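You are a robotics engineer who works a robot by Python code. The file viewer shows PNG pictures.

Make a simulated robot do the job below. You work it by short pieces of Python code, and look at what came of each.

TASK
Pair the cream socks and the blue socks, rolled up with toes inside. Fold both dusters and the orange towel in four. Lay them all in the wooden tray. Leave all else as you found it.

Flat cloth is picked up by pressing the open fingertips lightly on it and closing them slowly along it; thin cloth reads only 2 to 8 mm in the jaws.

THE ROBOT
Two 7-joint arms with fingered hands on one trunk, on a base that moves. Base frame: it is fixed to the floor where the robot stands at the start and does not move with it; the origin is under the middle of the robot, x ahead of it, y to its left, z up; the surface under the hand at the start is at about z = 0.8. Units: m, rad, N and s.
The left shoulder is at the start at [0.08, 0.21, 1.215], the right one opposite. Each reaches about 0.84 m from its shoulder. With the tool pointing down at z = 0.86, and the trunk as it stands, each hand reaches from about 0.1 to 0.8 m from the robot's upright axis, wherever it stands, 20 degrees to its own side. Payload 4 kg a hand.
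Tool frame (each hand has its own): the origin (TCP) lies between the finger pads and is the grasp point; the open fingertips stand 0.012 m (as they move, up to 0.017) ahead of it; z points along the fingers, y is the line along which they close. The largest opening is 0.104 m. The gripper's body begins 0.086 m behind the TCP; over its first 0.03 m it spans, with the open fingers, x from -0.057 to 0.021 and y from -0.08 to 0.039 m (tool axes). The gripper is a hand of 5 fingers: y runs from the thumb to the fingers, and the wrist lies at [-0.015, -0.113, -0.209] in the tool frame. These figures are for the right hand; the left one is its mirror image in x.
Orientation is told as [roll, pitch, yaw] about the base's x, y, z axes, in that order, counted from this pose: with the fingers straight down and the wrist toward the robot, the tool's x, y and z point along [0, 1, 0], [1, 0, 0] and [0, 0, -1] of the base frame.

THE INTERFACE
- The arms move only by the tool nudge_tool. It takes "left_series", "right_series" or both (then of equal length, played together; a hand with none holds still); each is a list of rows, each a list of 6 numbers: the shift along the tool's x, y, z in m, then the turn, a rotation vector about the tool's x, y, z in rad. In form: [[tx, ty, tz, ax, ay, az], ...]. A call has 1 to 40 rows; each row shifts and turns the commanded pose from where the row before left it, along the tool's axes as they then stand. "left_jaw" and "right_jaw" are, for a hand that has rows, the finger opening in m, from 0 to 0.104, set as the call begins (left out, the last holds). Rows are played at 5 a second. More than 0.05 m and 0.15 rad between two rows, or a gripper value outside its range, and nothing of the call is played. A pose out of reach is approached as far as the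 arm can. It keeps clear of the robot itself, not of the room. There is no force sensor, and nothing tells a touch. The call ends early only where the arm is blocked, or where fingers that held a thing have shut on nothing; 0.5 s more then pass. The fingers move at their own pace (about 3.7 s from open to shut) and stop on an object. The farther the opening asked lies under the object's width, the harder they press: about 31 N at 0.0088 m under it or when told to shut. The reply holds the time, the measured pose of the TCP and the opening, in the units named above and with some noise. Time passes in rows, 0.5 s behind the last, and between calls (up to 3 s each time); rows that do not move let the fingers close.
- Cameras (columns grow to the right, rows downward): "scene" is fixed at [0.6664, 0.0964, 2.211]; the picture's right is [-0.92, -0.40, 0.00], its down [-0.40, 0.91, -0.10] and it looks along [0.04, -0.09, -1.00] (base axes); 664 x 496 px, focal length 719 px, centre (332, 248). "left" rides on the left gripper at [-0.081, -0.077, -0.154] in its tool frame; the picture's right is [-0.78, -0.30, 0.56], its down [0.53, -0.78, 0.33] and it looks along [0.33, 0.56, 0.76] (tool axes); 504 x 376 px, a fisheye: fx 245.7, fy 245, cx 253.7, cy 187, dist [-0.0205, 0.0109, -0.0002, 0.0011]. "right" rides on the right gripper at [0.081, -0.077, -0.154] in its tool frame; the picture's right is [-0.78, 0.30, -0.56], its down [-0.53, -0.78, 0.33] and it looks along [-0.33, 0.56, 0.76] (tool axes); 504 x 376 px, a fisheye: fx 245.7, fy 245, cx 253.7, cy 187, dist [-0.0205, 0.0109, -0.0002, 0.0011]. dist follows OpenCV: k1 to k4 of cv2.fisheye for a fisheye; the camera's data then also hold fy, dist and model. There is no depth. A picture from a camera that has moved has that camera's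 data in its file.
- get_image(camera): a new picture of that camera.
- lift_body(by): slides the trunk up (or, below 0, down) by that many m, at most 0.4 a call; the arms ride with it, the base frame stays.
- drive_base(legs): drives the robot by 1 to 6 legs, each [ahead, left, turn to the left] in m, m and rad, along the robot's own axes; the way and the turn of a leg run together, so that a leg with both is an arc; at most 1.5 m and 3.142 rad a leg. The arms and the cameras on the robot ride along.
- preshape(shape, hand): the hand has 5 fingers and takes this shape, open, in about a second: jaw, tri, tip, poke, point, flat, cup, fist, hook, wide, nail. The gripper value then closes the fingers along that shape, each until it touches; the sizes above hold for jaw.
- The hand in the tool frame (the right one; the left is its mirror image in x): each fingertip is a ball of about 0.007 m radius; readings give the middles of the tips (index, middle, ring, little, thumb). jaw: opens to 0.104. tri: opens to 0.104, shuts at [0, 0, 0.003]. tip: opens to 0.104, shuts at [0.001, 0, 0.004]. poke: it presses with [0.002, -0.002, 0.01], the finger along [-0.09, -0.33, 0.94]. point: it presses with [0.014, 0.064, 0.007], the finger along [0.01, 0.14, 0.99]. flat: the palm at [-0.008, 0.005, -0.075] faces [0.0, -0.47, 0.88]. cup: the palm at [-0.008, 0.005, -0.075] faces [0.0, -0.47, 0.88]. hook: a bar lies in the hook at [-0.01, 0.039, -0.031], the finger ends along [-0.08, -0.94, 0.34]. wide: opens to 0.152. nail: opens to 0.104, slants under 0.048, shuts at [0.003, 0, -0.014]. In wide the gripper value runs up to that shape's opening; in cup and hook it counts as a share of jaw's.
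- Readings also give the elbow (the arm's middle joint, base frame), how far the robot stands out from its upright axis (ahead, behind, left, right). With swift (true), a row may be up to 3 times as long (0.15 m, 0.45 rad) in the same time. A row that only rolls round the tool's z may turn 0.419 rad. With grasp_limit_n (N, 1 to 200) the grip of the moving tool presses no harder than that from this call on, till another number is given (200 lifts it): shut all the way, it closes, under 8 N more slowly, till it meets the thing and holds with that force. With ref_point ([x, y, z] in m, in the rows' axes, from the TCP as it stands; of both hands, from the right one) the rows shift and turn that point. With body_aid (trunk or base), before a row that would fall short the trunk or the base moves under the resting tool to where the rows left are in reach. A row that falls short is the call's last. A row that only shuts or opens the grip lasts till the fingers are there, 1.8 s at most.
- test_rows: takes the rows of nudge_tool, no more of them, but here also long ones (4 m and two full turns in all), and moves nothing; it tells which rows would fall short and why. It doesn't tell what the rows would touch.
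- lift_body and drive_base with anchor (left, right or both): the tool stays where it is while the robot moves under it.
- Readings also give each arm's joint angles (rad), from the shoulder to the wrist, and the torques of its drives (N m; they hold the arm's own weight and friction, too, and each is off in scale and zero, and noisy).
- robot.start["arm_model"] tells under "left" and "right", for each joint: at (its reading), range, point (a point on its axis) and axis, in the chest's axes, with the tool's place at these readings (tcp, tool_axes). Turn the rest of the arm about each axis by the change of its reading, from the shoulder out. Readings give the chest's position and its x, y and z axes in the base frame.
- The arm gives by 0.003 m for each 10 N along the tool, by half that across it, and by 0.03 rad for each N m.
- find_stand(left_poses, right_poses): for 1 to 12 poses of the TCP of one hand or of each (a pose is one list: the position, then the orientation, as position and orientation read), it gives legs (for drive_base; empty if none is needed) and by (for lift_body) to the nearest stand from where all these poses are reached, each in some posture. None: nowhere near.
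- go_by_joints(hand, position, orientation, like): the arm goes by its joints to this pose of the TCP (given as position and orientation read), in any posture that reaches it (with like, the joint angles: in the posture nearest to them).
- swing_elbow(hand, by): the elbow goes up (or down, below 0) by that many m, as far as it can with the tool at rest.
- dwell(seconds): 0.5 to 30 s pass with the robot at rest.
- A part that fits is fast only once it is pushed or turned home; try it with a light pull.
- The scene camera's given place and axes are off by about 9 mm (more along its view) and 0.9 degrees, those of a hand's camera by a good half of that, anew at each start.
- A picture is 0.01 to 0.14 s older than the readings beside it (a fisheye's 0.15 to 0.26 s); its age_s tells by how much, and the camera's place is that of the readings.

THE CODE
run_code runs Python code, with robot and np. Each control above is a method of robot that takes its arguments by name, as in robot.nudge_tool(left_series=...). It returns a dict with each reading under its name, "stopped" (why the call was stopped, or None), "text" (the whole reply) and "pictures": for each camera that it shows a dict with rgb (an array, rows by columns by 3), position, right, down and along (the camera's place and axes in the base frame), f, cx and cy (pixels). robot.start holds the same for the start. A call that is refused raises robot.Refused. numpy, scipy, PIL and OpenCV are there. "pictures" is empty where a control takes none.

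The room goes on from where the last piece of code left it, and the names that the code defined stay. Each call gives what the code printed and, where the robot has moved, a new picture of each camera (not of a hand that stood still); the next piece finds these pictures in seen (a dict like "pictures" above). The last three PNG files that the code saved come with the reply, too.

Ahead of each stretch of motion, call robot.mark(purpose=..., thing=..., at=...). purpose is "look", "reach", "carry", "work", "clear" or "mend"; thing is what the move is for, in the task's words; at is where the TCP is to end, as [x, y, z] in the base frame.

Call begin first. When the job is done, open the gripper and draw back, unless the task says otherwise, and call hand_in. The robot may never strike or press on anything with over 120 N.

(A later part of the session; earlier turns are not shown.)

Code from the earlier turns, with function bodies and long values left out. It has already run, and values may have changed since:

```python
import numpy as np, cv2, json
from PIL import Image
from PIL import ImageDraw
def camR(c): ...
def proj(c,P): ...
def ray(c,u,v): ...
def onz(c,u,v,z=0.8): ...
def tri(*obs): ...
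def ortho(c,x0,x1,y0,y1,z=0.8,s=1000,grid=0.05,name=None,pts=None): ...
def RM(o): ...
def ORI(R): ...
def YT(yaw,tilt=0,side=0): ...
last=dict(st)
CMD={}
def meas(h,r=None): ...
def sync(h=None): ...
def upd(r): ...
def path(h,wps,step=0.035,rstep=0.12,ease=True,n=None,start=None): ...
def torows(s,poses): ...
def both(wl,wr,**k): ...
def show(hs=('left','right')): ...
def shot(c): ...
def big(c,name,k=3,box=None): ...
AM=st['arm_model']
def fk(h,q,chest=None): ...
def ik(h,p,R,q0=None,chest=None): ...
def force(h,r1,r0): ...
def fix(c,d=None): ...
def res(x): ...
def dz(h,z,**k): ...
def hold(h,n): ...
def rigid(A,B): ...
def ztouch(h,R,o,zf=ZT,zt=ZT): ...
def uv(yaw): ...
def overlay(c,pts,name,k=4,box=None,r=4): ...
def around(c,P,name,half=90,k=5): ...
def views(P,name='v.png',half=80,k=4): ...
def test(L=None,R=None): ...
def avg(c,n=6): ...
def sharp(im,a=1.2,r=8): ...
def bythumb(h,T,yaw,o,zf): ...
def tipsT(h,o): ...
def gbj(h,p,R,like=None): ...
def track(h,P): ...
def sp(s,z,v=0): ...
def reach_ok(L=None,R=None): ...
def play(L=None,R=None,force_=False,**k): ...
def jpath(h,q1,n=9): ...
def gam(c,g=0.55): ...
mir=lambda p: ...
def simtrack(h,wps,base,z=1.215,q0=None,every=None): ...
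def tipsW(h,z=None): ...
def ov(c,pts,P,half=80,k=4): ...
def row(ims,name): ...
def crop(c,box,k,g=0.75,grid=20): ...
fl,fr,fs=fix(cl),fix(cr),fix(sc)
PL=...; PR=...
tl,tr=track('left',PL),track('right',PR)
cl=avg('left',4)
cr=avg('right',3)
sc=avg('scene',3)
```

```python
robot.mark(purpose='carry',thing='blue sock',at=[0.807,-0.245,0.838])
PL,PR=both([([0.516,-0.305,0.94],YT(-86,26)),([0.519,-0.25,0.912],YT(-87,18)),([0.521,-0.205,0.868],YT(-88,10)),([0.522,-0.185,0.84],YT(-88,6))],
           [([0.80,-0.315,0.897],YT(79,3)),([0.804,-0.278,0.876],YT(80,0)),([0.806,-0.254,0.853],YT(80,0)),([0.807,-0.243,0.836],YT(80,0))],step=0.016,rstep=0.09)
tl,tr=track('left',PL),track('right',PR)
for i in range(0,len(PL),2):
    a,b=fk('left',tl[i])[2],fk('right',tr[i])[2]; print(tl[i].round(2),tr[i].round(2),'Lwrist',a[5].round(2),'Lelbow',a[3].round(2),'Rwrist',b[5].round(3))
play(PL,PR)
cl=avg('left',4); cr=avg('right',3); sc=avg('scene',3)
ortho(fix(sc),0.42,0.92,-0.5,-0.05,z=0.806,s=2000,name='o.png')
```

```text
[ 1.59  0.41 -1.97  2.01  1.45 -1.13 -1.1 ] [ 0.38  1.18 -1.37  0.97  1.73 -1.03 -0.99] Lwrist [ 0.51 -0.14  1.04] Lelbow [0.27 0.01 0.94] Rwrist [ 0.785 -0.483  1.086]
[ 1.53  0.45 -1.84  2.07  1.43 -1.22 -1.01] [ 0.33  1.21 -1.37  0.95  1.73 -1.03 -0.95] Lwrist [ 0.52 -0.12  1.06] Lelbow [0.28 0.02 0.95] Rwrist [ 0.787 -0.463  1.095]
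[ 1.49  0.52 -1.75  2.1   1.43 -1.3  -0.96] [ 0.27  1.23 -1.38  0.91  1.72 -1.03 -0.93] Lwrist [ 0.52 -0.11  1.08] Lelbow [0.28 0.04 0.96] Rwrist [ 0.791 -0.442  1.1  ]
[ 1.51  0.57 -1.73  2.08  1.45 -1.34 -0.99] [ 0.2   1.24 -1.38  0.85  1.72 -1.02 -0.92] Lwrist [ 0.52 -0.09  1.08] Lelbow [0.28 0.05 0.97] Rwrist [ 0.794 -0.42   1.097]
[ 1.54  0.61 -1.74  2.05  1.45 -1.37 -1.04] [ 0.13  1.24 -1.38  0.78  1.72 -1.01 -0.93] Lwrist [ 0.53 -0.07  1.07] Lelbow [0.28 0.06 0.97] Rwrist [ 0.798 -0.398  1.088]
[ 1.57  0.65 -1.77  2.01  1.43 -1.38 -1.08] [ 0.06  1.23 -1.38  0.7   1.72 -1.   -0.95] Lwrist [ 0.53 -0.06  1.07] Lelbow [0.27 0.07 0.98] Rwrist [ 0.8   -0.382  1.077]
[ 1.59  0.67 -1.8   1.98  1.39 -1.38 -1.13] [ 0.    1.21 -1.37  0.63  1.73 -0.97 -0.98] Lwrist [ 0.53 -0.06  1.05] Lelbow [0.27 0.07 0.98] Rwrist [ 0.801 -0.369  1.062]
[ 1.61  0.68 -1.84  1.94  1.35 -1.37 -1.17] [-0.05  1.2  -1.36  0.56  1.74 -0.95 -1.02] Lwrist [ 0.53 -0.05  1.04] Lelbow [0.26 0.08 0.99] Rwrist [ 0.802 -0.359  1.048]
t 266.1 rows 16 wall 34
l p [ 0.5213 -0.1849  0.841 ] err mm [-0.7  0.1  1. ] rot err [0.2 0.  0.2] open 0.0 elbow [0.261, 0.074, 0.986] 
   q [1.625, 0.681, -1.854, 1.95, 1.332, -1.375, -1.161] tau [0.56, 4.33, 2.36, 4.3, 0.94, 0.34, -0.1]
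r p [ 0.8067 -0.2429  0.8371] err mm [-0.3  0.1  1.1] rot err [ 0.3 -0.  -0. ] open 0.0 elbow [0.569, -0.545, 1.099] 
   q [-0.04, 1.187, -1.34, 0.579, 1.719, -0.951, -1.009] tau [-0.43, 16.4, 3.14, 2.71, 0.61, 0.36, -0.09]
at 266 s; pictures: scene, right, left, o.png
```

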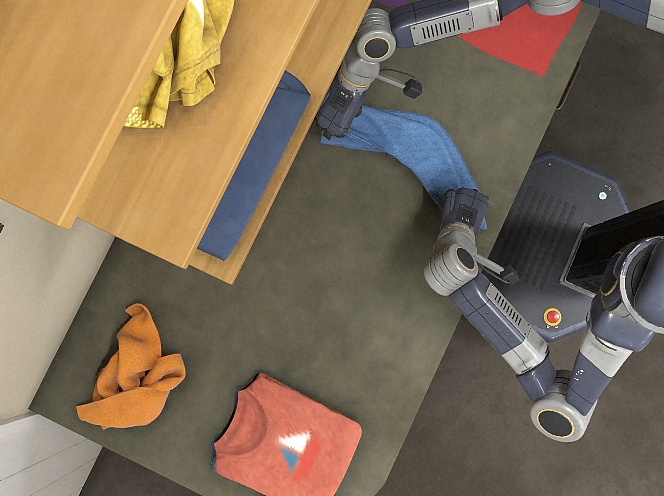

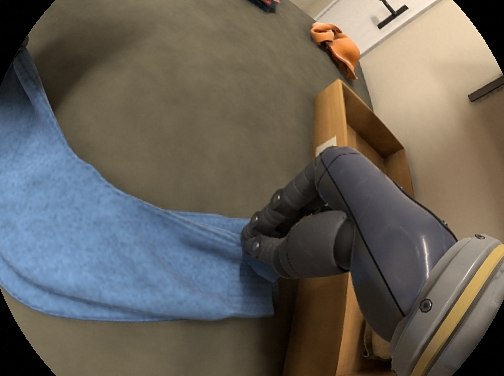

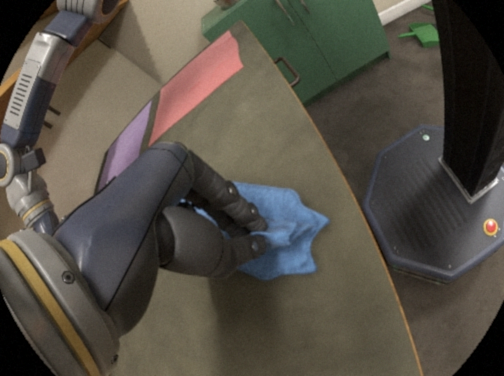

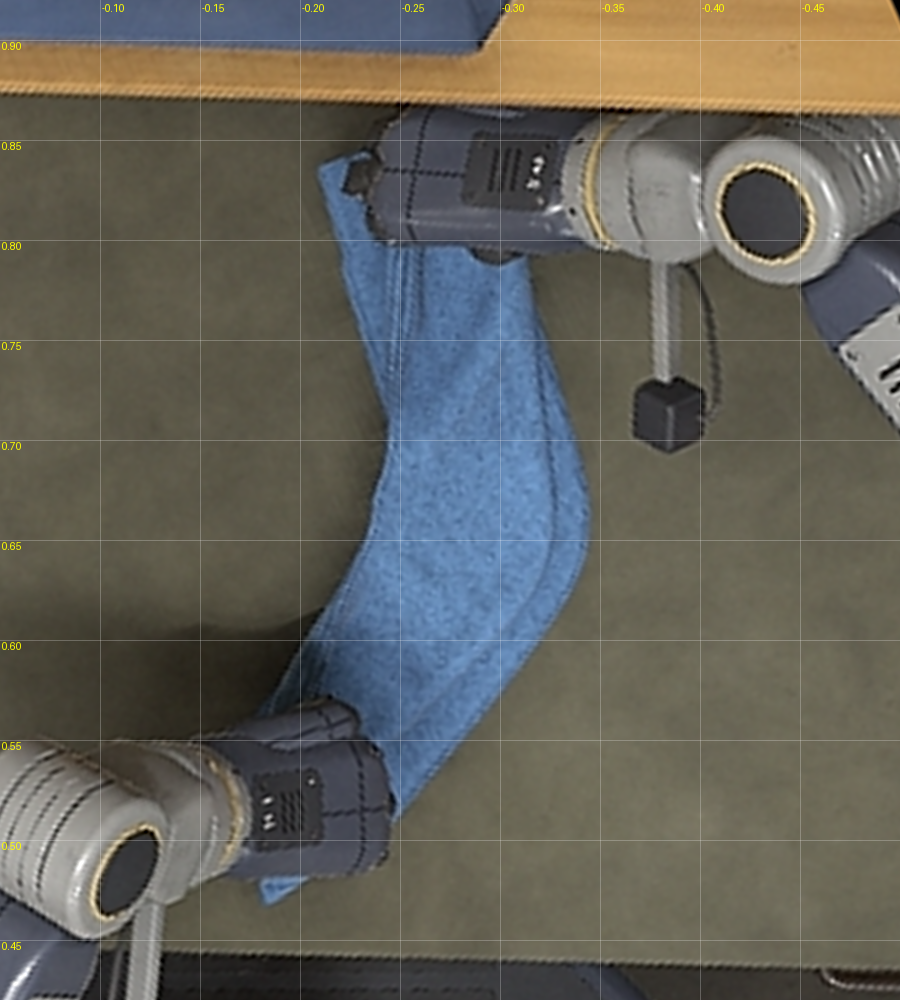

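```python
robot.mark(purpose='carry',thing='blue sock',at=[0.807,-0.243,0.825])
PL,PR=both([([0.521,-0.191,0.826],YT(-88,0))],[([0.807,-0.243,0.825],YT(80,0))],step=0.008,rstep=0.06)
play(PL,PR,quiet=True)
robot.mark(purpose='clear',thing='blue sock',at=[0.62,-0.44,0.90])
PL,PR=both([([0.521,-0.186,0.826],YT(-88,0))],[([0.807,-0.238,0.825],YT(80,0))],step=0.001,ease=False)
play(PL,PR,lj=0.036,rj=0.036,quiet=True)
PL,PR=both([([0.523,-0.175,0.86],YT(-86,0),0.015),([0.59,-0.056,0.96],YT(-52,4))],[([0.80,-0.235,0.86],YT(76,0),0.015),([0.70,-0.37,0.91],YT(20,0)),([0.62,-0.44,0.90],YT(-40,0))],step=0.04,rstep=0.135)
tl,tr=track('left',PL),track('right',PR)
for i in range(0,len(PL),3):
    a,b=fk('left',tl[i])[2],fk('right',tr[i])[2]; print(tl[i].round(2),tr[i].round(2),'Lwrist',a[5].round(2),'Relbow',b[3].round(2),'Rwrist',b[5].round(3))
play(PL,PR,rj=0.055)
sc=avg('scene',3)
ortho(fix(sc),0.42,0.92,-0.5,-0.05,z=0.806,s=2000,name='o.png')
```

```text
[ 1.55  0.68 -1.87  1.95  1.21 -1.36 -1.07] [-0.08  1.18 -1.33  0.52  1.72 -0.94 -1.02] Lwrist [ 0.53 -0.07  1.04] Relbow [ 0.57 -0.53  1.1 ] Rwrist [ 0.801 -0.351  1.04 ]
[ 1.54  0.69 -1.83  1.98  1.23 -1.39 -1.04] [ 0.04  1.22 -1.42  0.8   1.59 -0.88 -0.65] Lwrist [ 0.53 -0.07  1.05] Relbow [ 0.57 -0.57  1.11] Rwrist [ 0.775 -0.349  1.075]
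[ 1.54  0.72 -1.78  2.02  1.26 -1.43 -1.01] [ 0.33  1.24 -1.56  1.33  1.13 -0.86  0.2 ] Lwrist [ 0.53 -0.06  1.07] Relbow [ 0.55 -0.65  1.12] Rwrist [ 0.697 -0.383  1.102]
[ 1.61  0.72 -1.74  2.07  1.27 -1.43 -0.91] [ 0.57  1.18 -1.6   1.72  0.74 -1.11  0.78] Lwrist [ 0.52 -0.04  1.09] Relbow [ 0.52 -0.7   1.1 ] Rwrist [ 0.618 -0.42   1.118]
[ 1.65  0.75 -1.63  2.09  1.31 -1.44 -0.83] [ 0.62  1.09 -1.63  1.91  0.5  -1.43  1.2 ] Lwrist [ 0.51 -0.02  1.11] Relbow [ 0.5  -0.71  1.08] Rwrist [ 0.566 -0.418  1.119]
[ 1.64  0.8  -1.48  2.07  1.38 -1.46 -0.75] [ 0.59  1.   -1.63  1.98  0.37 -1.77  1.54] Lwrist [0.52 0.01 1.13] Relbow [ 0.49 -0.69  1.06] Rwrist [ 0.535 -0.402  1.117]
[ 1.61  0.88 -1.34  2.    1.44 -1.46 -0.68] [ 0.49  1.11 -1.71  1.97  0.52 -1.96  2.02] Lwrist [0.52 0.05 1.16] Relbow [ 0.52 -0.68  1.08] Rwrist [ 0.524 -0.382  1.111]
t 274.3 rows 20 wall 12
l p [ 0.5894 -0.0567  0.9604] err mm [-0.6 -0.7  0.4] rot err [ 0.1  0.2 -0.1] open 0.0356 elbow [0.262, 0.109, 1.02] 
   q [1.607, 0.878, -1.316, 1.998, 1.445, -1.477, -0.667] tau [0.45, 7.11, 3.29, 2.53, 0.66, 0.68, -0.14]
r p [ 0.6201 -0.4396  0.9005] err mm [0.1 0.4 0.5] rot err [ 0.   0.  -0.2] open 0.0533 elbow [0.521, -0.678, 1.081] 
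   q [0.478, 1.096, -1.707, 1.969, 0.522, -1.995, 2.07] tau [-0.61, 9.17, 3.58, 2.73, -0.77, -0.42, -0.05]
at 274 s; pictures: scene, right, left, o.png
```

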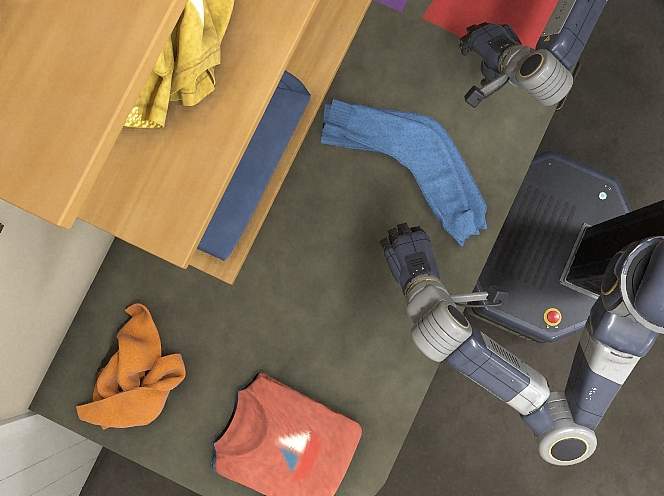

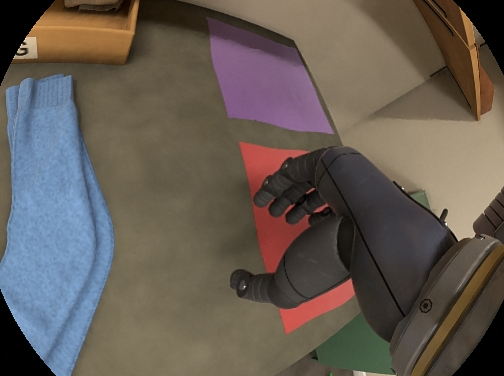

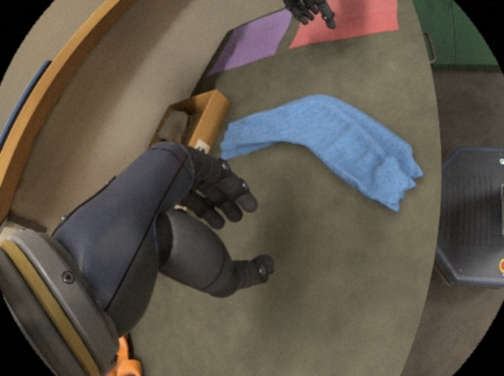

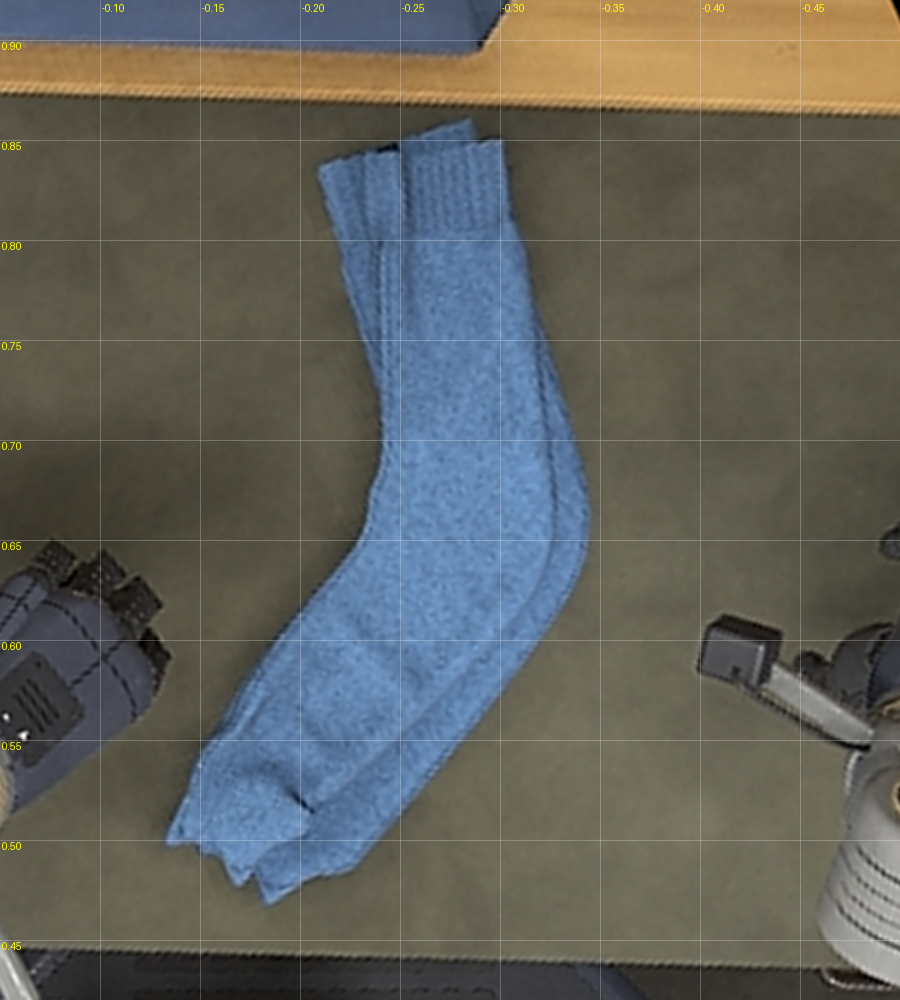

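```python
robot.mark(purpose='reach',thing='toes of the blue socks',at=[0.507,-0.1725,0.83])
r=upd(robot.drive_base(legs=[[-0.11,0.25,0]])); sync(); print(r['stopped'],r['time'],r['robot x, y, heading']); show()
P=path('right',[([0.507,-0.1725,0.83],YT(-38,3))],step=0.02)
play(R=P,rj=0.062)
cl=avg('left',4); cr=avg('right',3)
T=tipsW('right',0.805)
row([ov(cl,T,CMD['right'][0]),ov(cr,T,CMD['right'][0]-[0,0,0.02])],'v.png')
```

```text
None 276.7 [0.1019, -0.0799, 0.002]
l p [0.4783 0.1937 0.9603] err mm [0. 0. 0.] rot err [0. 0. 0.] open 0.0356 elbow [0.151, 0.358, 1.02] 
   q [1.607, 0.878, -1.316, 1.998, 1.445, -1.477, -0.667] tau [0.02, 6.86, 3.46, 2.47, 0.64, 0.72, -0.1]
r p [ 0.5099 -0.1892  0.9007] err mm [0. 0. 0.] rot err [0. 0. 0.] open 0.0533 elbow [0.412, -0.428, 1.081] 
   q [0.478, 1.096, -1.707, 1.969, 0.522, -1.995, 2.07] tau [-0.21, 9.61, 3.5, 2.88, -0.69, -0.48, -0.08]
t 278.3 rows 6 wall 2
r p [ 0.5065 -0.1729  0.8296] err mm [-0.5 -0.4 -0.4] rot err [0.3 0.  0.1] open 0.0612 elbow [0.425, -0.405, 1.083] 
   q [0.382, 1.089, -1.955, 1.831, 0.463, -1.82, 2.258] tau [-0.3, 9.36, 3.2, 3.23, -0.75, -0.78, -0.06]
at 278 s; pictures: scene, right, left, v.png
```

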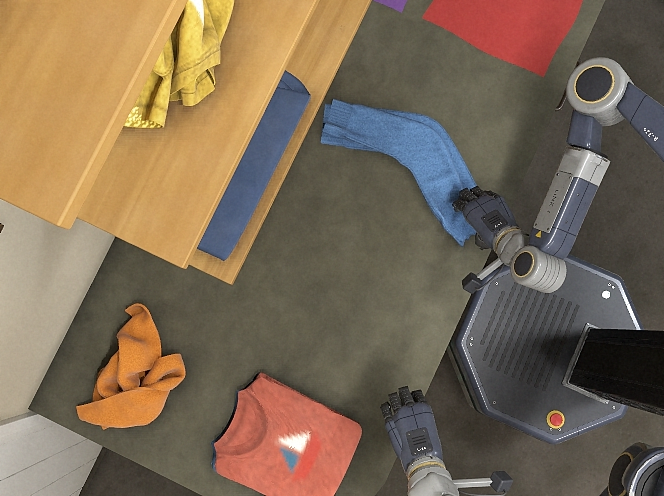

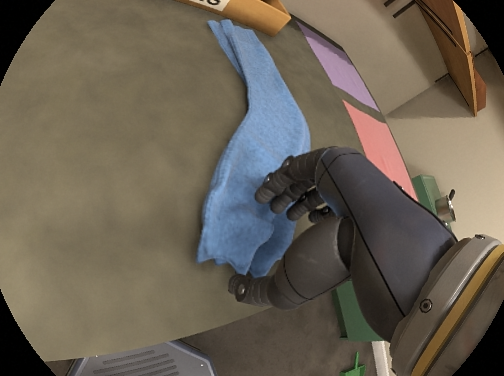

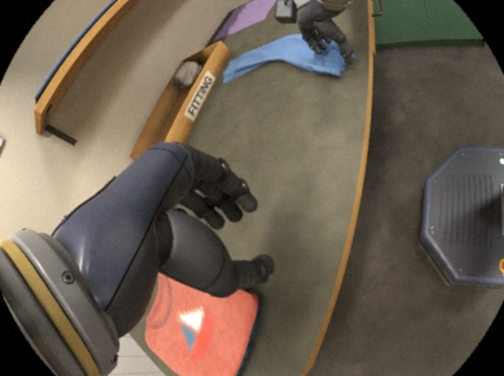

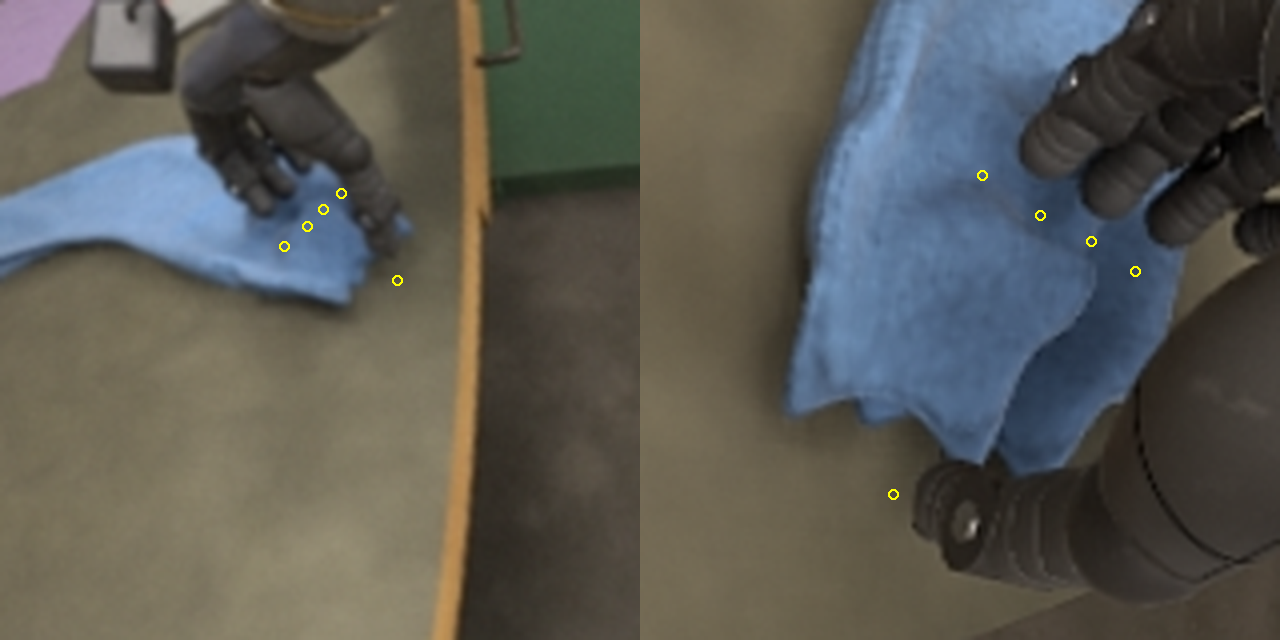

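```python
robot.mark(purpose='work',thing='toes of the blue socks',at=[0.53,-0.19,0.8125])
f,v=uv(-38); c=np.array([0.507,-0.1725])+0.005*f
P=path('right',[([*c,0.8122],YT(-38,3))],step=0.006)
play(R=P)
P=path('right',[([*(c+0.024*f),0.8122],YT(-38,4))],n=11,ease=False)+[]
P=P+[P[-1]]*3
play(R=P,rj=0,grasp_limit_n=14)
cl=avg('left',4); cr=avg('right',3)
row([ov(cl,[],CMD['right'][0],half=50,k=6),ov(cr,[],CMD['right'][0],half=75,k=4)],'v.png'); print(last['right_fingertips'])
```

```text
t 279.8 rows 6 wall 8
r p [ 0.5107 -0.1759  0.8136] err mm [-0.2 -0.3  1.4] rot err [ 0.2 -0.   0.1] open 0.0608 elbow [0.4211, -0.407, 1.078] 
   q [0.394, 1.068, -1.984, 1.791, 0.431, -1.773, 2.257] tau [-0.11, 8.89, 2.42, 2.51, -0.31, -0.55, -0.09]
t 283.0 rows 14 wall 33
r p [ 0.5306 -0.1906  0.8147] err mm [ 0.7 -0.2  2.5] rot err [-0.1 -0.1 -0.2] open 0.0 elbow [0.423, -0.416, 1.089] 
   q [0.424, 1.107, -1.995, 1.763, 0.438, -1.731, 2.231] tau [-0.44, 8.09, 2.29, 2.1, 0.0, -0.56, -0.12]
[[0.004, 0.0029, 0.0041], [-0.0106, 0.0045, 0.0034], [-0.0277, -0.0003, 0.0008], [-0.0428, 0.0018, -0.0123], [-0.0004, -0.0113, 0.0039]]
at 283 s; pictures: scene, right, v.png
```

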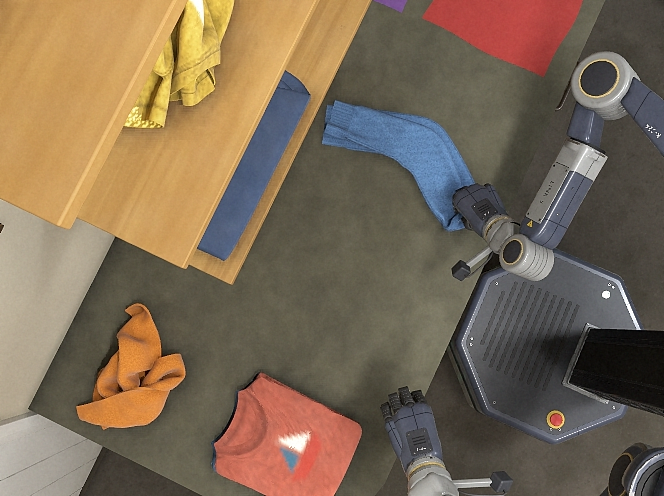

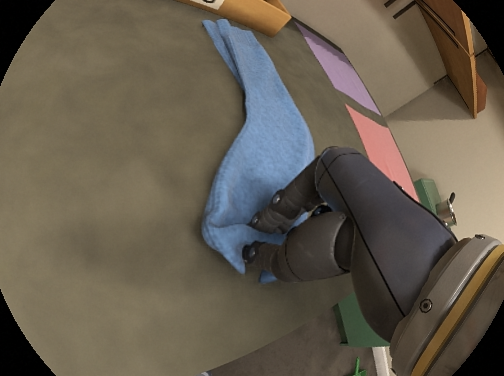

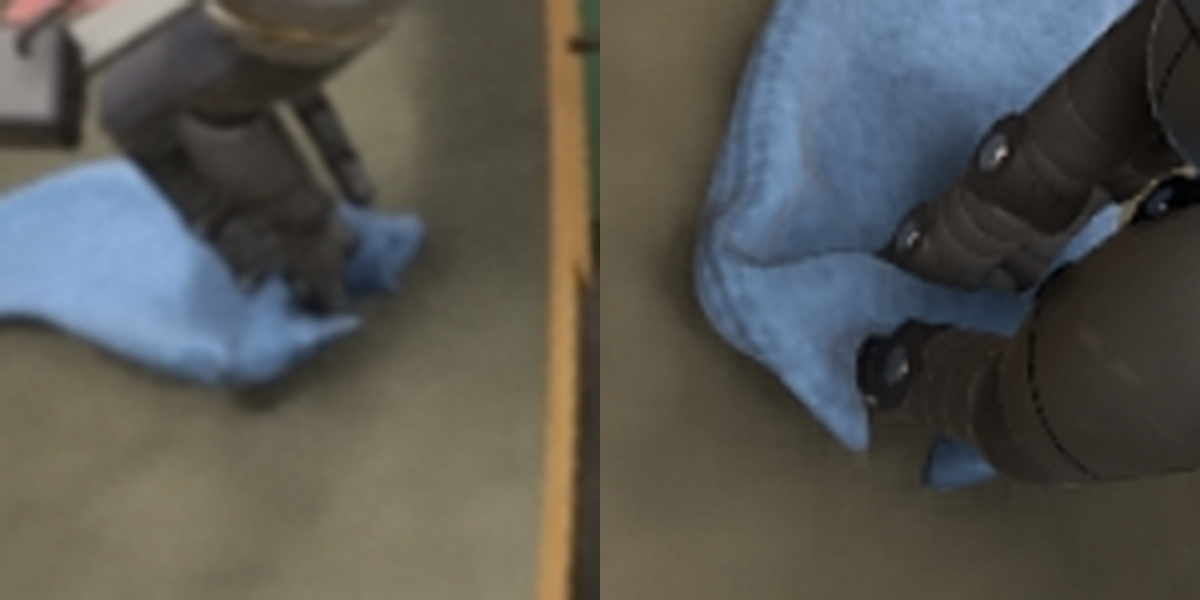

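```python
robot.mark(purpose='carry',thing='blue socks',at=[0.575,-0.215,0.94])
P=path('right',[([0.54,-0.197,0.865],YT(-36,8),0.015),([0.575,-0.215,0.94],YT(-28,18),0.025)])
print(track('right',P)[::2].round(2))
play(R=P)
cl=avg('left',4); cr=avg('right',3)
row([ov(cl,[],CMD['right'][0]-[0,0,0.06],half=60,k=6),ov(cr,[],CMD['right'][0],half=120,k=3)],'v.png'); print(last['right_fingertips'])
```

```text
[[ 0.42  1.11 -2.    1.76  0.44 -1.73  2.23]
 [ 0.42  1.15 -1.97  1.81  0.45 -1.77  2.21]
 [ 0.43  1.22 -1.94  1.87  0.46 -1.82  2.18]
 [ 0.45  1.32 -1.94  1.95  0.43 -1.83  2.12]
 [ 0.48  1.39 -1.92  1.98  0.42 -1.81  2.07]]
t 285.4 rows 9 wall 20
r p [ 0.5753 -0.2166  0.941 ] err mm [ 0.3 -1.6  1. ] rot err [-0.  -0.2 -0.2] open 0.0 elbow [0.436, -0.442, 1.169] 
   q [0.483, 1.388, -1.92, 1.993, 0.414, -1.826, 2.068] tau [-0.97, 10.17, 3.55, 2.0, -1.11, -0.7, 0.0]
[[0.0011, 0.0046, 0.004], [-0.0106, 0.0045, 0.0034], [-0.0277, -0.0003, 0.0008], [-0.0428, 0.0018, -0.0123], [-0.0023, -0.0103, 0.004]]
at 286 s; pictures: scene, right, v.png
```

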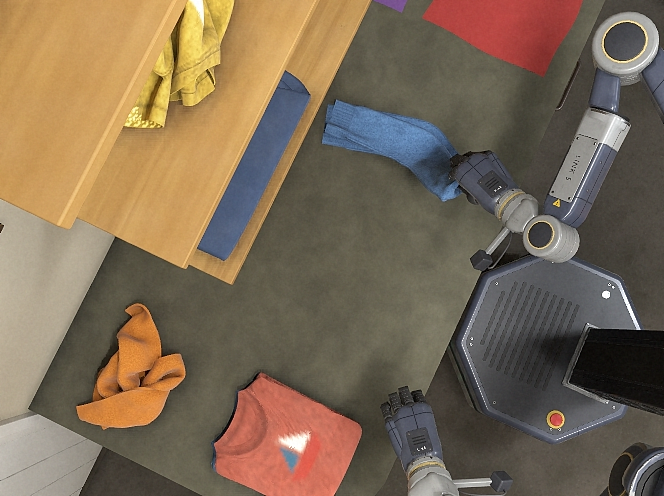

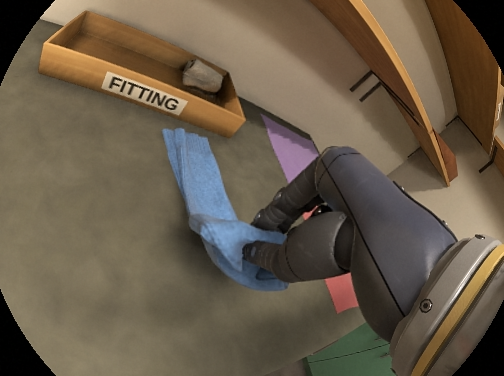

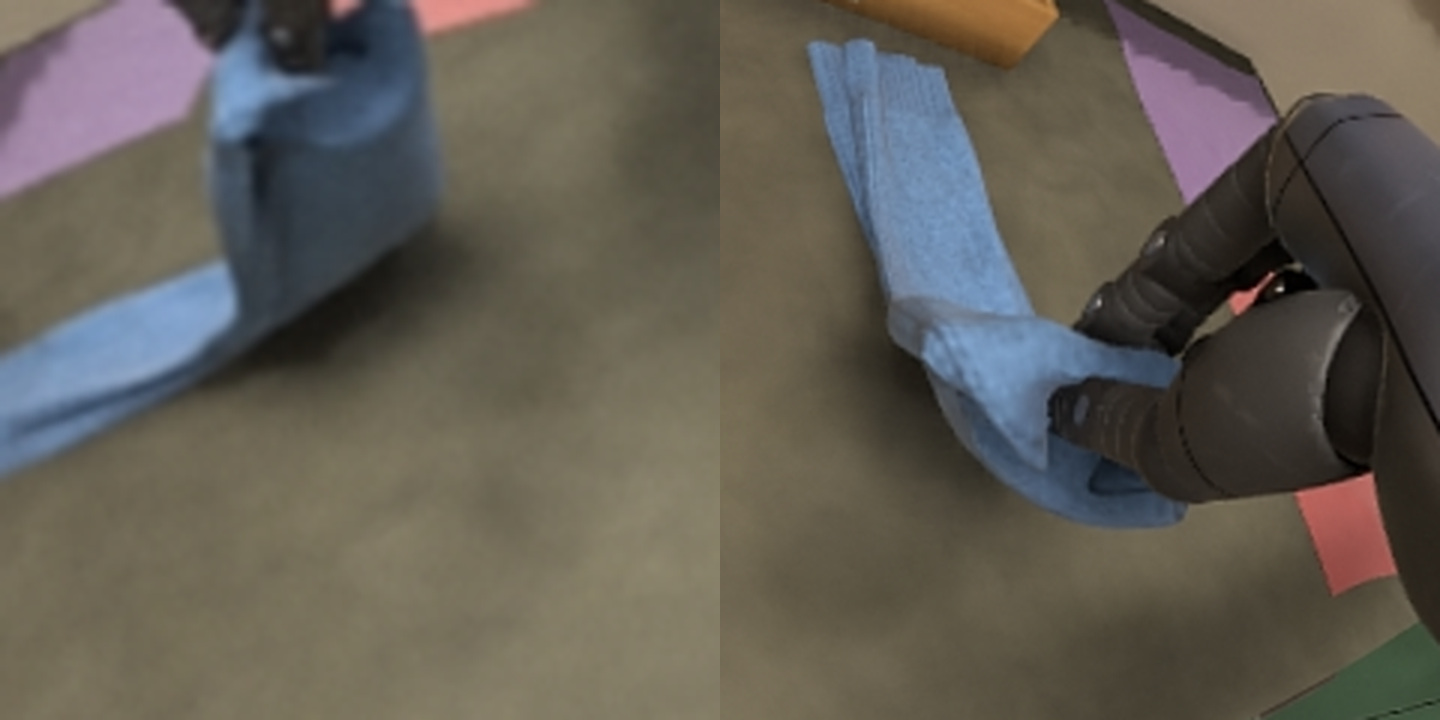

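```python
base=last['robot x, y, heading'][:2]
for name,w in [('A',[([0.61,-0.25,1.06],YT(-10,30)),([0.59,-0.29,1.19],YT(20,42)),([0.55,-0.31,1.21],YT(42,42)),([0.59,-0.27,1.13],YT(45,38)),([0.68,-0.19,0.97],YT(55,22)),([0.745,-0.12,0.85],YT(72,5)),([0.745,-0.12,0.83],YT(75,40))]),
               ('B',[([0.61,-0.23,1.06],YT(-10,30)),([0.59,-0.26,1.19],YT(15,42)),([0.55,-0.27,1.21],YT(32,42)),([0.60,-0.24,1.13],YT(35,38)),([0.70,-0.17,0.97],YT(45,22)),([0.77,-0.11,0.85],YT(62,5)),([0.76,-0.12,0.83],YT(65,40))])]:
    print(name); simtrack('right',w,base)
    P=path('right',w[:3],step=0.035); print(len(P),reach_ok(R=P))
```

```text
A
r [ 0.61 -0.25  1.06] [ 0.81  1.71 -1.79  2.21  0.37 -1.46  1.8 ] 0.0 elbow [ 0.37 -0.52  1.26] wrist [ 0.41 -0.23  1.18]
r [ 0.59 -0.29  1.19] [ 1.59  1.96 -1.49  2.23  0.47 -0.27  1.52] 0.0 elbow [ 0.16 -0.57  1.33] wrist [ 0.38 -0.38  1.27]
r [ 0.55 -0.31  1.21] [ 1.77  2.05 -1.56  2.01  0.39  0.53  1.53] 0.0 elbow [ 0.11 -0.55  1.35] wrist [ 0.39 -0.47  1.29]
r [ 0.59 -0.27  1.13] [ 1.46  1.91 -1.77  1.96  0.3   0.34  1.42] 0.0 elbow [ 0.2  -0.57  1.32] wrist [ 0.45 -0.43  1.23]
r [ 0.68 -0.19  0.97] [ 0.75  1.76 -2.16  1.47  0.2   0.33  1.46] 0.0 elbow [ 0.38 -0.5   1.28] wrist [ 0.59 -0.35  1.12]
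r [ 0.745 -0.12   0.85 ] [ 0.12  1.49 -2.45  0.59  0.05  0.79  1.63] 0.0 elbow [ 0.48 -0.34  1.21] wrist [ 0.72 -0.25  1.05]
r [ 0.745 -0.12   0.83 ] [ 0.13  1.07 -2.03  0.08  0.32  1.27  1.07] 0.0017 elbow [ 0.45 -0.34  1.08] wrist [ 0.7  -0.34  0.92]
14 (True, [])
B
r [ 0.61 -0.23  1.06] [ 0.72  1.69 -1.78  2.18  0.38 -1.53  1.81] 0.0 elbow [ 0.39 -0.5   1.26] wrist [ 0.41 -0.21  1.18]
r [ 0.59 -0.26  1.19] [ 1.43  1.9  -1.42  2.31  0.52 -0.63  1.49] 0.0 elbow [ 0.2  -0.58  1.31] wrist [ 0.38 -0.33  1.27]
r [ 0.55 -0.27  1.21] [ 1.77  2.08 -1.43  2.23  0.6   0.11  1.44] 0.0 elbow [ 0.11 -0.54  1.36] wrist [ 0.37 -0.4   1.29]
r [ 0.6  -0.24  1.13] [ 1.38  1.85 -1.69  2.11  0.46 -0.08  1.31] 0.0 elbow [ 0.22 -0.58  1.3 ] wrist [ 0.43 -0.38  1.23]
r [ 0.7  -0.17  0.97] [ 0.68  1.77 -2.16  1.51  0.47  0.08  1.32] 0.0 elbow [ 0.4  -0.49  1.29] wrist [ 0.58 -0.31  1.12]
r [ 0.77 -0.11  0.85] [ 0.06  1.49 -2.52  0.55  0.11  0.68  1.78] 0.0 elbow [ 0.48 -0.32  1.21] wrist [ 0.72 -0.23  1.05]
r [ 0.76 -0.12  0.83] [ 0.28  1.1  -1.99  0.4   0.33  0.96  1.01] 0.0 elbow [ 0.44 -0.38  1.09] wrist [ 0.68 -0.33  0.92]
13 (True, [])
at 286 s; pictures: scene
```

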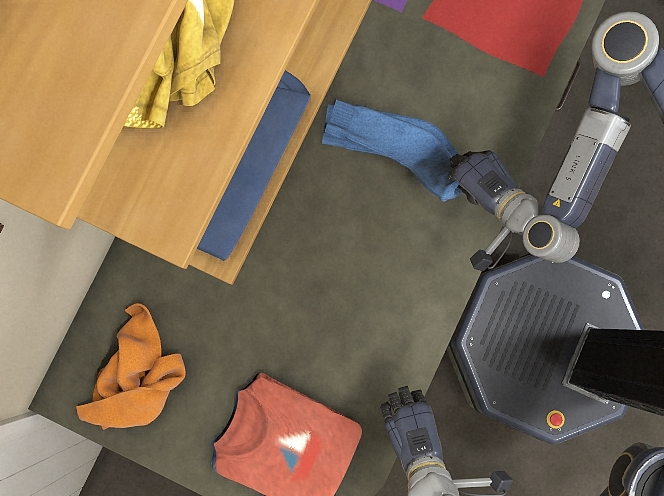

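```python
def family(h,p,R,base=None,n=60):
    ch=None if base is None else [base[0]+0.004,base[1],base[2] if len(base)>2 else 1.215]
    rg=np.array(AM[h]['range']); rs=np.random.RandomState(0); out=[]
    for i in range(n):
        q,e=ik(h,np.array(p),R,rs.uniform(rg[:,0],rg[:,1])*0.8,chest=ch)
        if e<5e-4: out.append((q,fk(h,q,ch)[2][3]))
    return out
ph,Rh=np.array([0.575,-0.27,1.205]),YT(28,42)
F=[f for f in family('right',ph,Rh,n=120) if f[0][5]<0 and f[0][2]<0]
for q,el in sorted(F,key=lambda f:f[1][2]): print(q.round(2),el.round(2))
```

```text
[ 0.5   0.76 -0.04  2.2   0.94 -1.64 -0.13] [ 0.35 -0.38  0.99]
[ 0.55  0.76 -0.1   2.2   0.96 -1.61 -0.11] [ 0.35 -0.39  0.99]
[ 0.56  0.76 -0.1   2.2   0.96 -1.6  -0.11] [ 0.34 -0.39  0.99]
[ 0.62  0.77 -0.16  2.2   0.98 -1.57 -0.08] [ 0.34 -0.4   0.99]
[ 0.62  0.77 -0.17  2.2   0.99 -1.57 -0.08] [ 0.34 -0.4   0.99]
[ 0.65  0.77 -0.2   2.2   0.99 -1.55 -0.07] [ 0.34 -0.41  0.99]
[ 0.67  0.78 -0.22  2.2   1.   -1.54 -0.06] [ 0.33 -0.41  0.99]
[ 0.85  0.82 -0.41  2.2   1.06 -1.42  0.01] [ 0.31 -0.45  1.  ]
[ 0.92  0.85 -0.49  2.2   1.09 -1.37  0.03] [ 0.3  -0.46  1.  ]
[ 0.95  0.86 -0.53  2.2   1.1  -1.35  0.05] [ 0.3  -0.47  1.01]
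[ 0.95  0.86 -0.53  2.2   1.1  -1.35  0.05] [ 0.3  -0.47  1.01]
[ 1.    0.88 -0.58  2.2   1.12 -1.31  0.07] [ 0.29 -0.48  1.01]
[ 1.    0.88 -0.59  2.2   1.12 -1.3   0.07] [ 0.29 -0.48  1.01]
[ 1.06  0.92 -0.65  2.2   1.14 -1.25  0.09] [ 0.28 -0.49  1.02]
[ 1.07  0.92 -0.66  2.2   1.14 -1.25  0.1 ] [ 0.28 -0.5   1.02]
[ 1.08  0.93 -0.67  2.2   1.15 -1.24  0.1 ] [ 0.28 -0.5   1.02]
[ 1.1   0.94 -0.69  2.2   1.15 -1.22  0.11] [ 0.28 -0.5   1.03]
[ 1.12  0.95 -0.72  2.2   1.16 -1.2   0.12] [ 0.27 -0.51  1.03]
[ 1.13  0.96 -0.72  2.2   1.17 -1.19  0.12] [ 0.27 -0.51  1.03]
[ 1.17  0.99 -0.77  2.2   1.18 -1.15  0.14] [ 0.26 -0.52  1.04]
[ 1.29  1.11 -0.91  2.2   1.23 -1.    0.21] [ 0.24 -0.55  1.07]
[ 1.39  1.24 -1.03  2.2   1.28 -0.85  0.27] [ 0.22 -0.57  1.11]
[ 1.42  1.3  -1.07  2.2   1.29 -0.79  0.29] [ 0.21 -0.57  1.13]
[ 1.65  2.05 -1.47  2.2   0.17 -0.05  1.86] [ 0.14 -0.55  1.35]
[ 1.65  2.06 -1.47  2.2   0.08 -0.05  1.95] [ 0.14 -0.55  1.36]
[ 1.65  2.07 -1.48  2.2  -0.08 -0.05  2.12] [ 0.14 -0.55  1.36]
[ 1.65  2.09 -1.49  2.2  -0.46 -0.05  2.51] [ 0.14 -0.55  1.36]
[ 1.65  2.09 -1.49  2.2  -0.48 -0.05  2.53] [ 0.14 -0.55  1.36]
[ 1.65  2.1  -1.49  2.2  -0.61 -0.06  2.66] [ 0.14 -0.55  1.37]
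at 286 s; pictures: none, as the robot has not moved
```

```python
qh,e=ik('right',ph,Rh,[1.0,0.88,-0.58,2.2,1.12,-1.31,0.07]); jpath('right',qh,9)
simtrack('right',[([0.55,-0.27,1.17],YT(32,42)),([0.60,-0.24,1.11],YT(33,38)),([0.69,-0.17,0.97],YT(42,22)),([0.765,-0.11,0.85],YT(60,5)),([0.75,-0.12,0.83],YT(62,40))],base,q0=qh)
```

```text
0.0 [ 0.573 -0.217  0.942] [  0. -18. -28.] wrist [ 0.41 -0.15  1.11] elbow [ 0.44 -0.44  1.17]
0.12 [ 0.561 -0.196  0.948] [ -1.  -9. -21.] wrist [ 0.42 -0.16  1.14] elbow [ 0.42 -0.46  1.15]
0.25 [ 0.554 -0.179  0.966] [  2.  -3. -13.] wrist [ 0.43 -0.17  1.17] elbow [ 0.4  -0.47  1.13]
0.38 [ 0.554 -0.168  0.994] [ 6. -0. -4.] wrist [ 0.44 -0.2   1.2 ] elbow [ 0.39 -0.48  1.1 ]
0.5 [ 0.558 -0.166  1.029] [10. -3.  5.] wrist [ 0.44 -0.23  1.23] elbow [ 0.37 -0.48  1.08]
0.62 [ 0.565 -0.175  1.07 ] [ 13. -10.  12.] wrist [ 0.44 -0.27  1.25] elbow [ 0.35 -0.49  1.06]
0.75 [ 0.572 -0.195  1.115] [ 13. -19.  18.] wrist [ 0.43 -0.31  1.27] elbow [ 0.33 -0.49  1.05]
0.88 [ 0.577 -0.227  1.16 ] [  9. -31.  23.] wrist [ 0.41 -0.35  1.28] elbow [ 0.31 -0.48  1.03]
1.0 [ 0.575 -0.27   1.205] [  0. -42.  28.] wrist [ 0.38 -0.39  1.28] elbow [ 0.29 -0.48  1.01]
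r [ 0.55 -0.27  1.17] [ 1.09  0.7  -0.6   2.27  1.22 -1.32 -0.11] 0.0 elbow [ 0.26 -0.46  0.98] wrist [ 0.37 -0.4   1.25]
r [ 0.6  -0.24  1.11] [ 0.97  0.6  -0.76  2.13  1.01 -1.2  -0.21] 0.0 elbow [ 0.26 -0.43  0.96] wrist [ 0.43 -0.37  1.2 ]
r [ 0.69 -0.17  0.97] [ 0.65  0.71 -0.9   1.59  0.94 -1.03 -0.36] 0.0 elbow [ 0.32 -0.42  0.98] wrist [ 0.56 -0.3   1.12]
r [ 0.765 -0.11   0.85 ] [ 0.14  1.04 -0.85  0.63  1.27 -0.99 -0.91] 0.0 elbow [ 0.43 -0.34  1.05] wrist [ 0.71 -0.23  1.05]
r [ 0.75 -0.12  0.83] [ 0.22  0.74 -0.47  0.59  1.8  -1.   -1.76] 0.0 elbow [ 0.37 -0.34  0.98] wrist [ 0.66 -0.32  0.92]
at 286 s; pictures: none, as the robot has not moved
```

```python
robot.mark(purpose='carry',thing='blue socks',at=ph.tolist())
gbj('right',ph,Rh,like=qh)
cl=avg('left',4); cr=avg('right',3); sc=avg('scene',3)
row([crop(cl,(150,0,400,150),4),crop(sc,(380,60,580,230),4)],'a.png')
```

```text
Traceback (most recent call last):
  File "code98", line 2, in <module>
    gbj('right',ph,Rh,like=qh)
    ~~~^^^^^^^^^^^^^^^^^^^^^^^
  File "code54", line 7, in gbj
    r=upd(robot.go_by_joints(**a)); CMD[h]=(np.array(p,float),R); print(r['stopped'],r['time']); show([h]); return r
          ~~~~~~~~~~~~~~~~~~^^^^^
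Refused: it found no way there; nothing moved
at 286 s; pictures: scene
```

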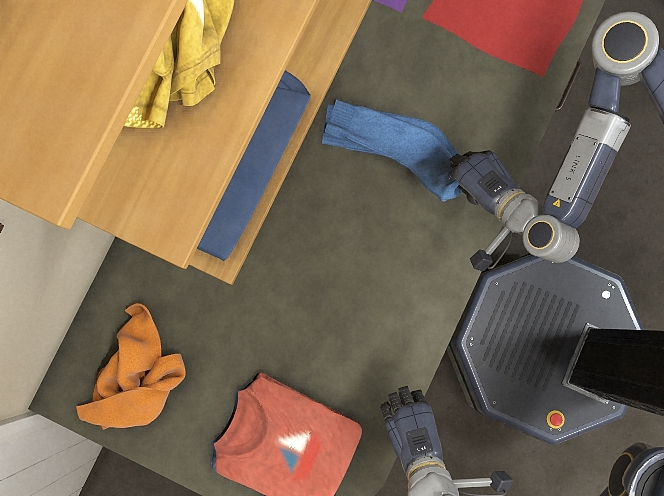

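```python
robot.mark(purpose='carry',thing='blue socks',at=ph.tolist())
P=path('right',[([0.61,-0.235,1.03],YT(2,33))],step=0.03)
print(track('right',P).round(2)[::2]); play(R=P)
r=upd(robot.swing_elbow(hand='right',by=-0.2)); print(r['stopped'],r['time']); show(['right'])
P=path('right',[([0.60,-0.255,1.14],YT(18,40)),(ph,Rh)],step=0.035)
print(track('right',P).round(2)[::2], reach_ok(R=P))
```

```text
[[ 0.5   1.41 -1.93  2.    0.4  -1.79  2.05]
 [ 0.61  1.52 -1.97  2.11  0.29 -1.63  1.98]
 [ 0.78  1.64 -2.    2.19  0.16 -1.37  1.93]
 [ 0.88  1.71 -2.01  2.21  0.07 -1.19  1.91]]
t 287.3 rows 7 wall 16
r p [ 0.6097 -0.2358  1.0308] err mm [-0.3 -0.8  0.8] rot err [-0.1 -0.   0.2] open 0.0 elbow [0.353, -0.531, 1.265] 
   q [0.899, 1.7, -2.004, 2.22, 0.059, -1.189, 1.897] tau [-0.18, 9.84, 4.12, 0.9, -1.24, -0.5, -0.01]
None 289.1
r p [ 0.6103 -0.2362  1.0307] err mm [ 0.3 -1.2  0.7] rot err [-0.1 -0.1  0.1] open 0.0 elbow [0.288, -0.527, 1.067] 
   q [1.08, 1.045, -1.677, 2.22, -0.005, -1.208, 1.159] tau [0.4, 8.41, 3.63, 3.32, -1.24, 0.61, 0.02]
[[ 1.09  1.07 -1.65  2.22  0.04 -1.18  1.14]
 [ 1.21  1.22 -1.53  2.27  0.29 -0.98  1.05]
 [ 1.37  1.43 -1.4   2.26  0.66 -0.7   0.91]
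 [ 1.55  1.7  -1.34  2.21  1.17 -0.38  0.66]] (True, [])
at 289 s; pictures: scene, right
```

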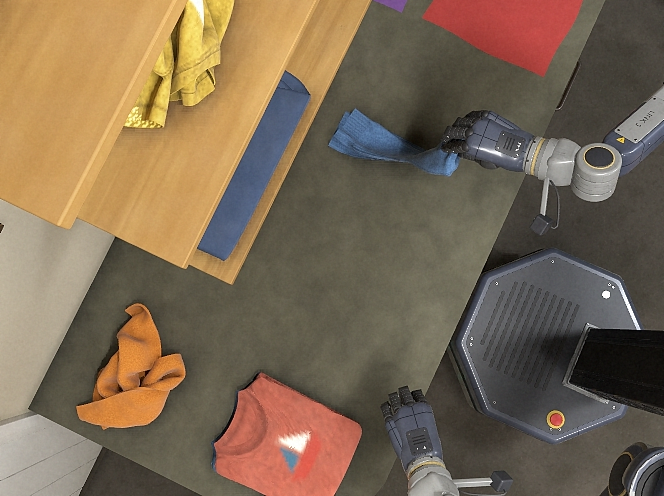

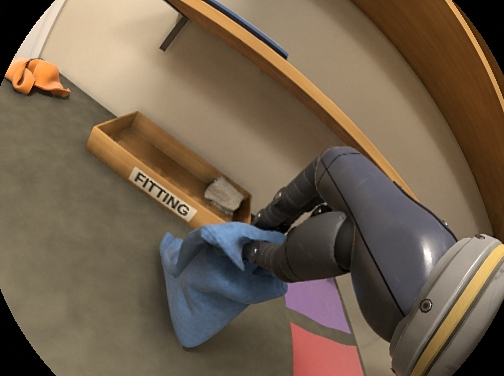

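```python
ph,Rh=np.array([0.59,-0.27,1.205]),YT(20,32)
P=path('right',[([0.615,-0.255,1.14],YT(12,33)),(ph,Rh)],step=0.03)
print(track('right',P).round(2)[::2], reach_ok(R=P))
robot.mark(purpose='carry',thing='blue socks',at=ph.tolist())
play(R=P)
cl=avg('left',4); cr=avg('right',3); sc=avg('scene',3)
row([crop(cl,(150,0,400,150),4),crop(sc,(380,60,580,230),4)],'a.png')
```

```text
[[ 1.07  1.07 -1.64  2.22  0.04 -1.2   1.14]
 [ 1.1   1.21 -1.48  2.23  0.31 -1.15  1.05]
 [ 1.15  1.36 -1.31  2.21  0.63 -1.07  0.93]
 [ 1.23  1.48 -1.14  2.16  0.99 -1.    0.73]
 [ 1.28  1.52 -1.04  2.14  1.2  -1.    0.6 ]] (True, [])
t 291.5 rows 9 wall 23
r p [ 0.5904 -0.272   1.2055] err mm [ 0.4 -2.   0.5] rot err [ 0.  -0.1  0.2] open 0.0 elbow [0.243, -0.582, 1.198] 
   q [1.311, 1.543, -1.047, 2.145, 1.223, -0.969, 0.6] tau [-0.17, 8.57, 4.55, -0.51, -0.72, 1.13, 0.02]
at 292 s; pictures: scene, right, a.png
```

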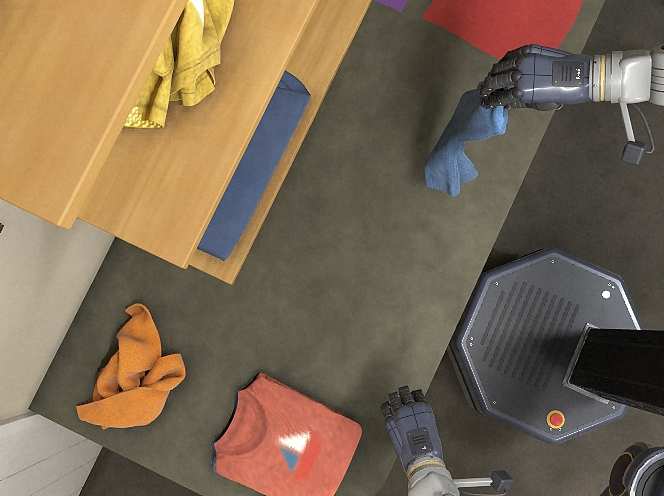

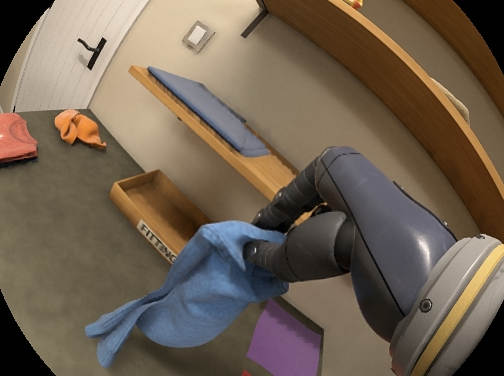

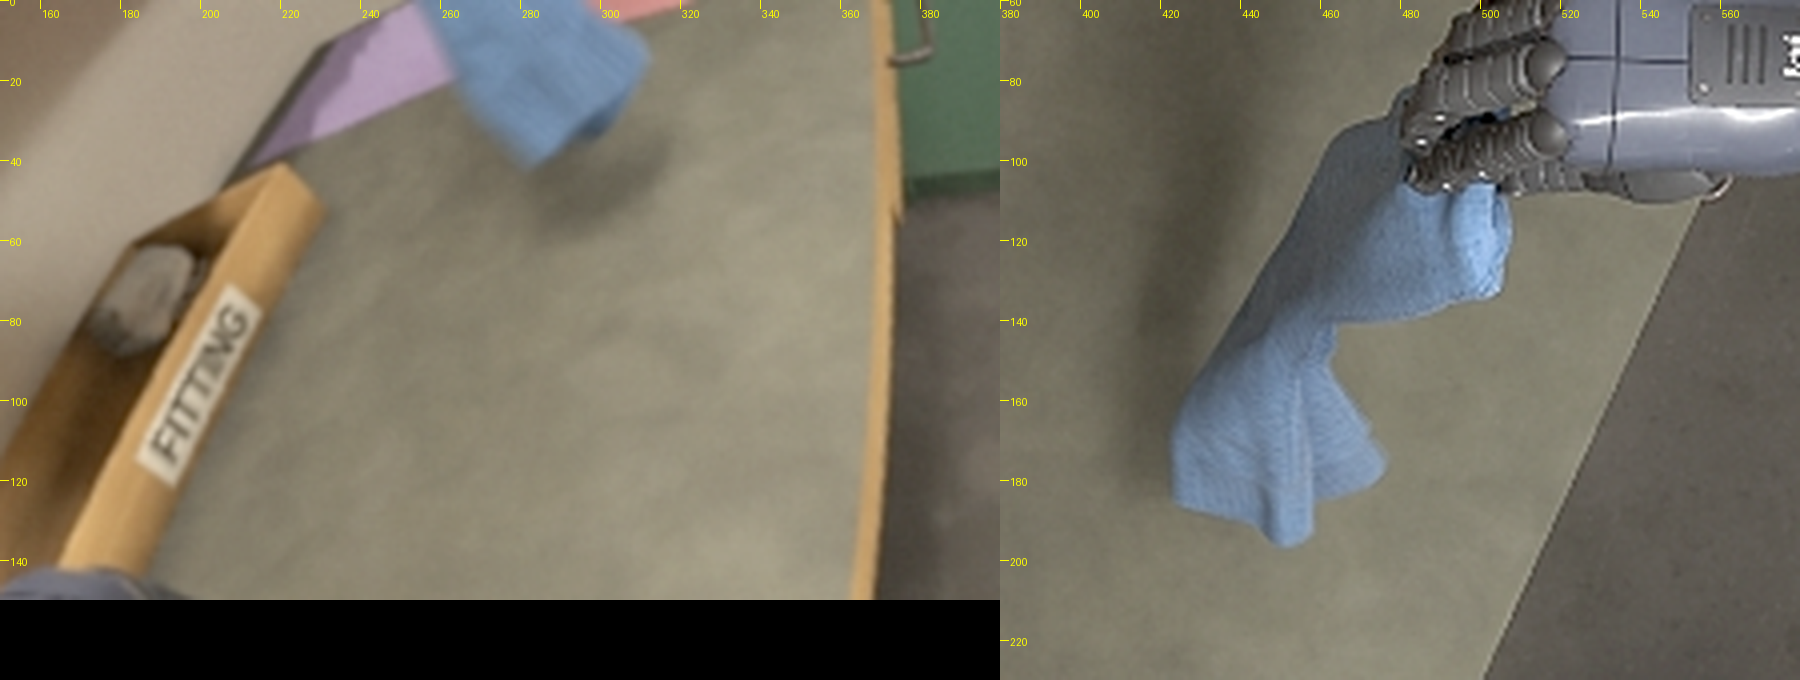

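```python
cl=avg('left',3); cr=avg('right',2); sc=avg('scene',2)
row([crop(cl,(180,0,380,120),4),crop(sc,(380,60,580,230),4)],'a.png'); crop(cr,(40,180,340,376),4).save('b.png')
```

```text
at 295 s; pictures: a.png, b.png
```

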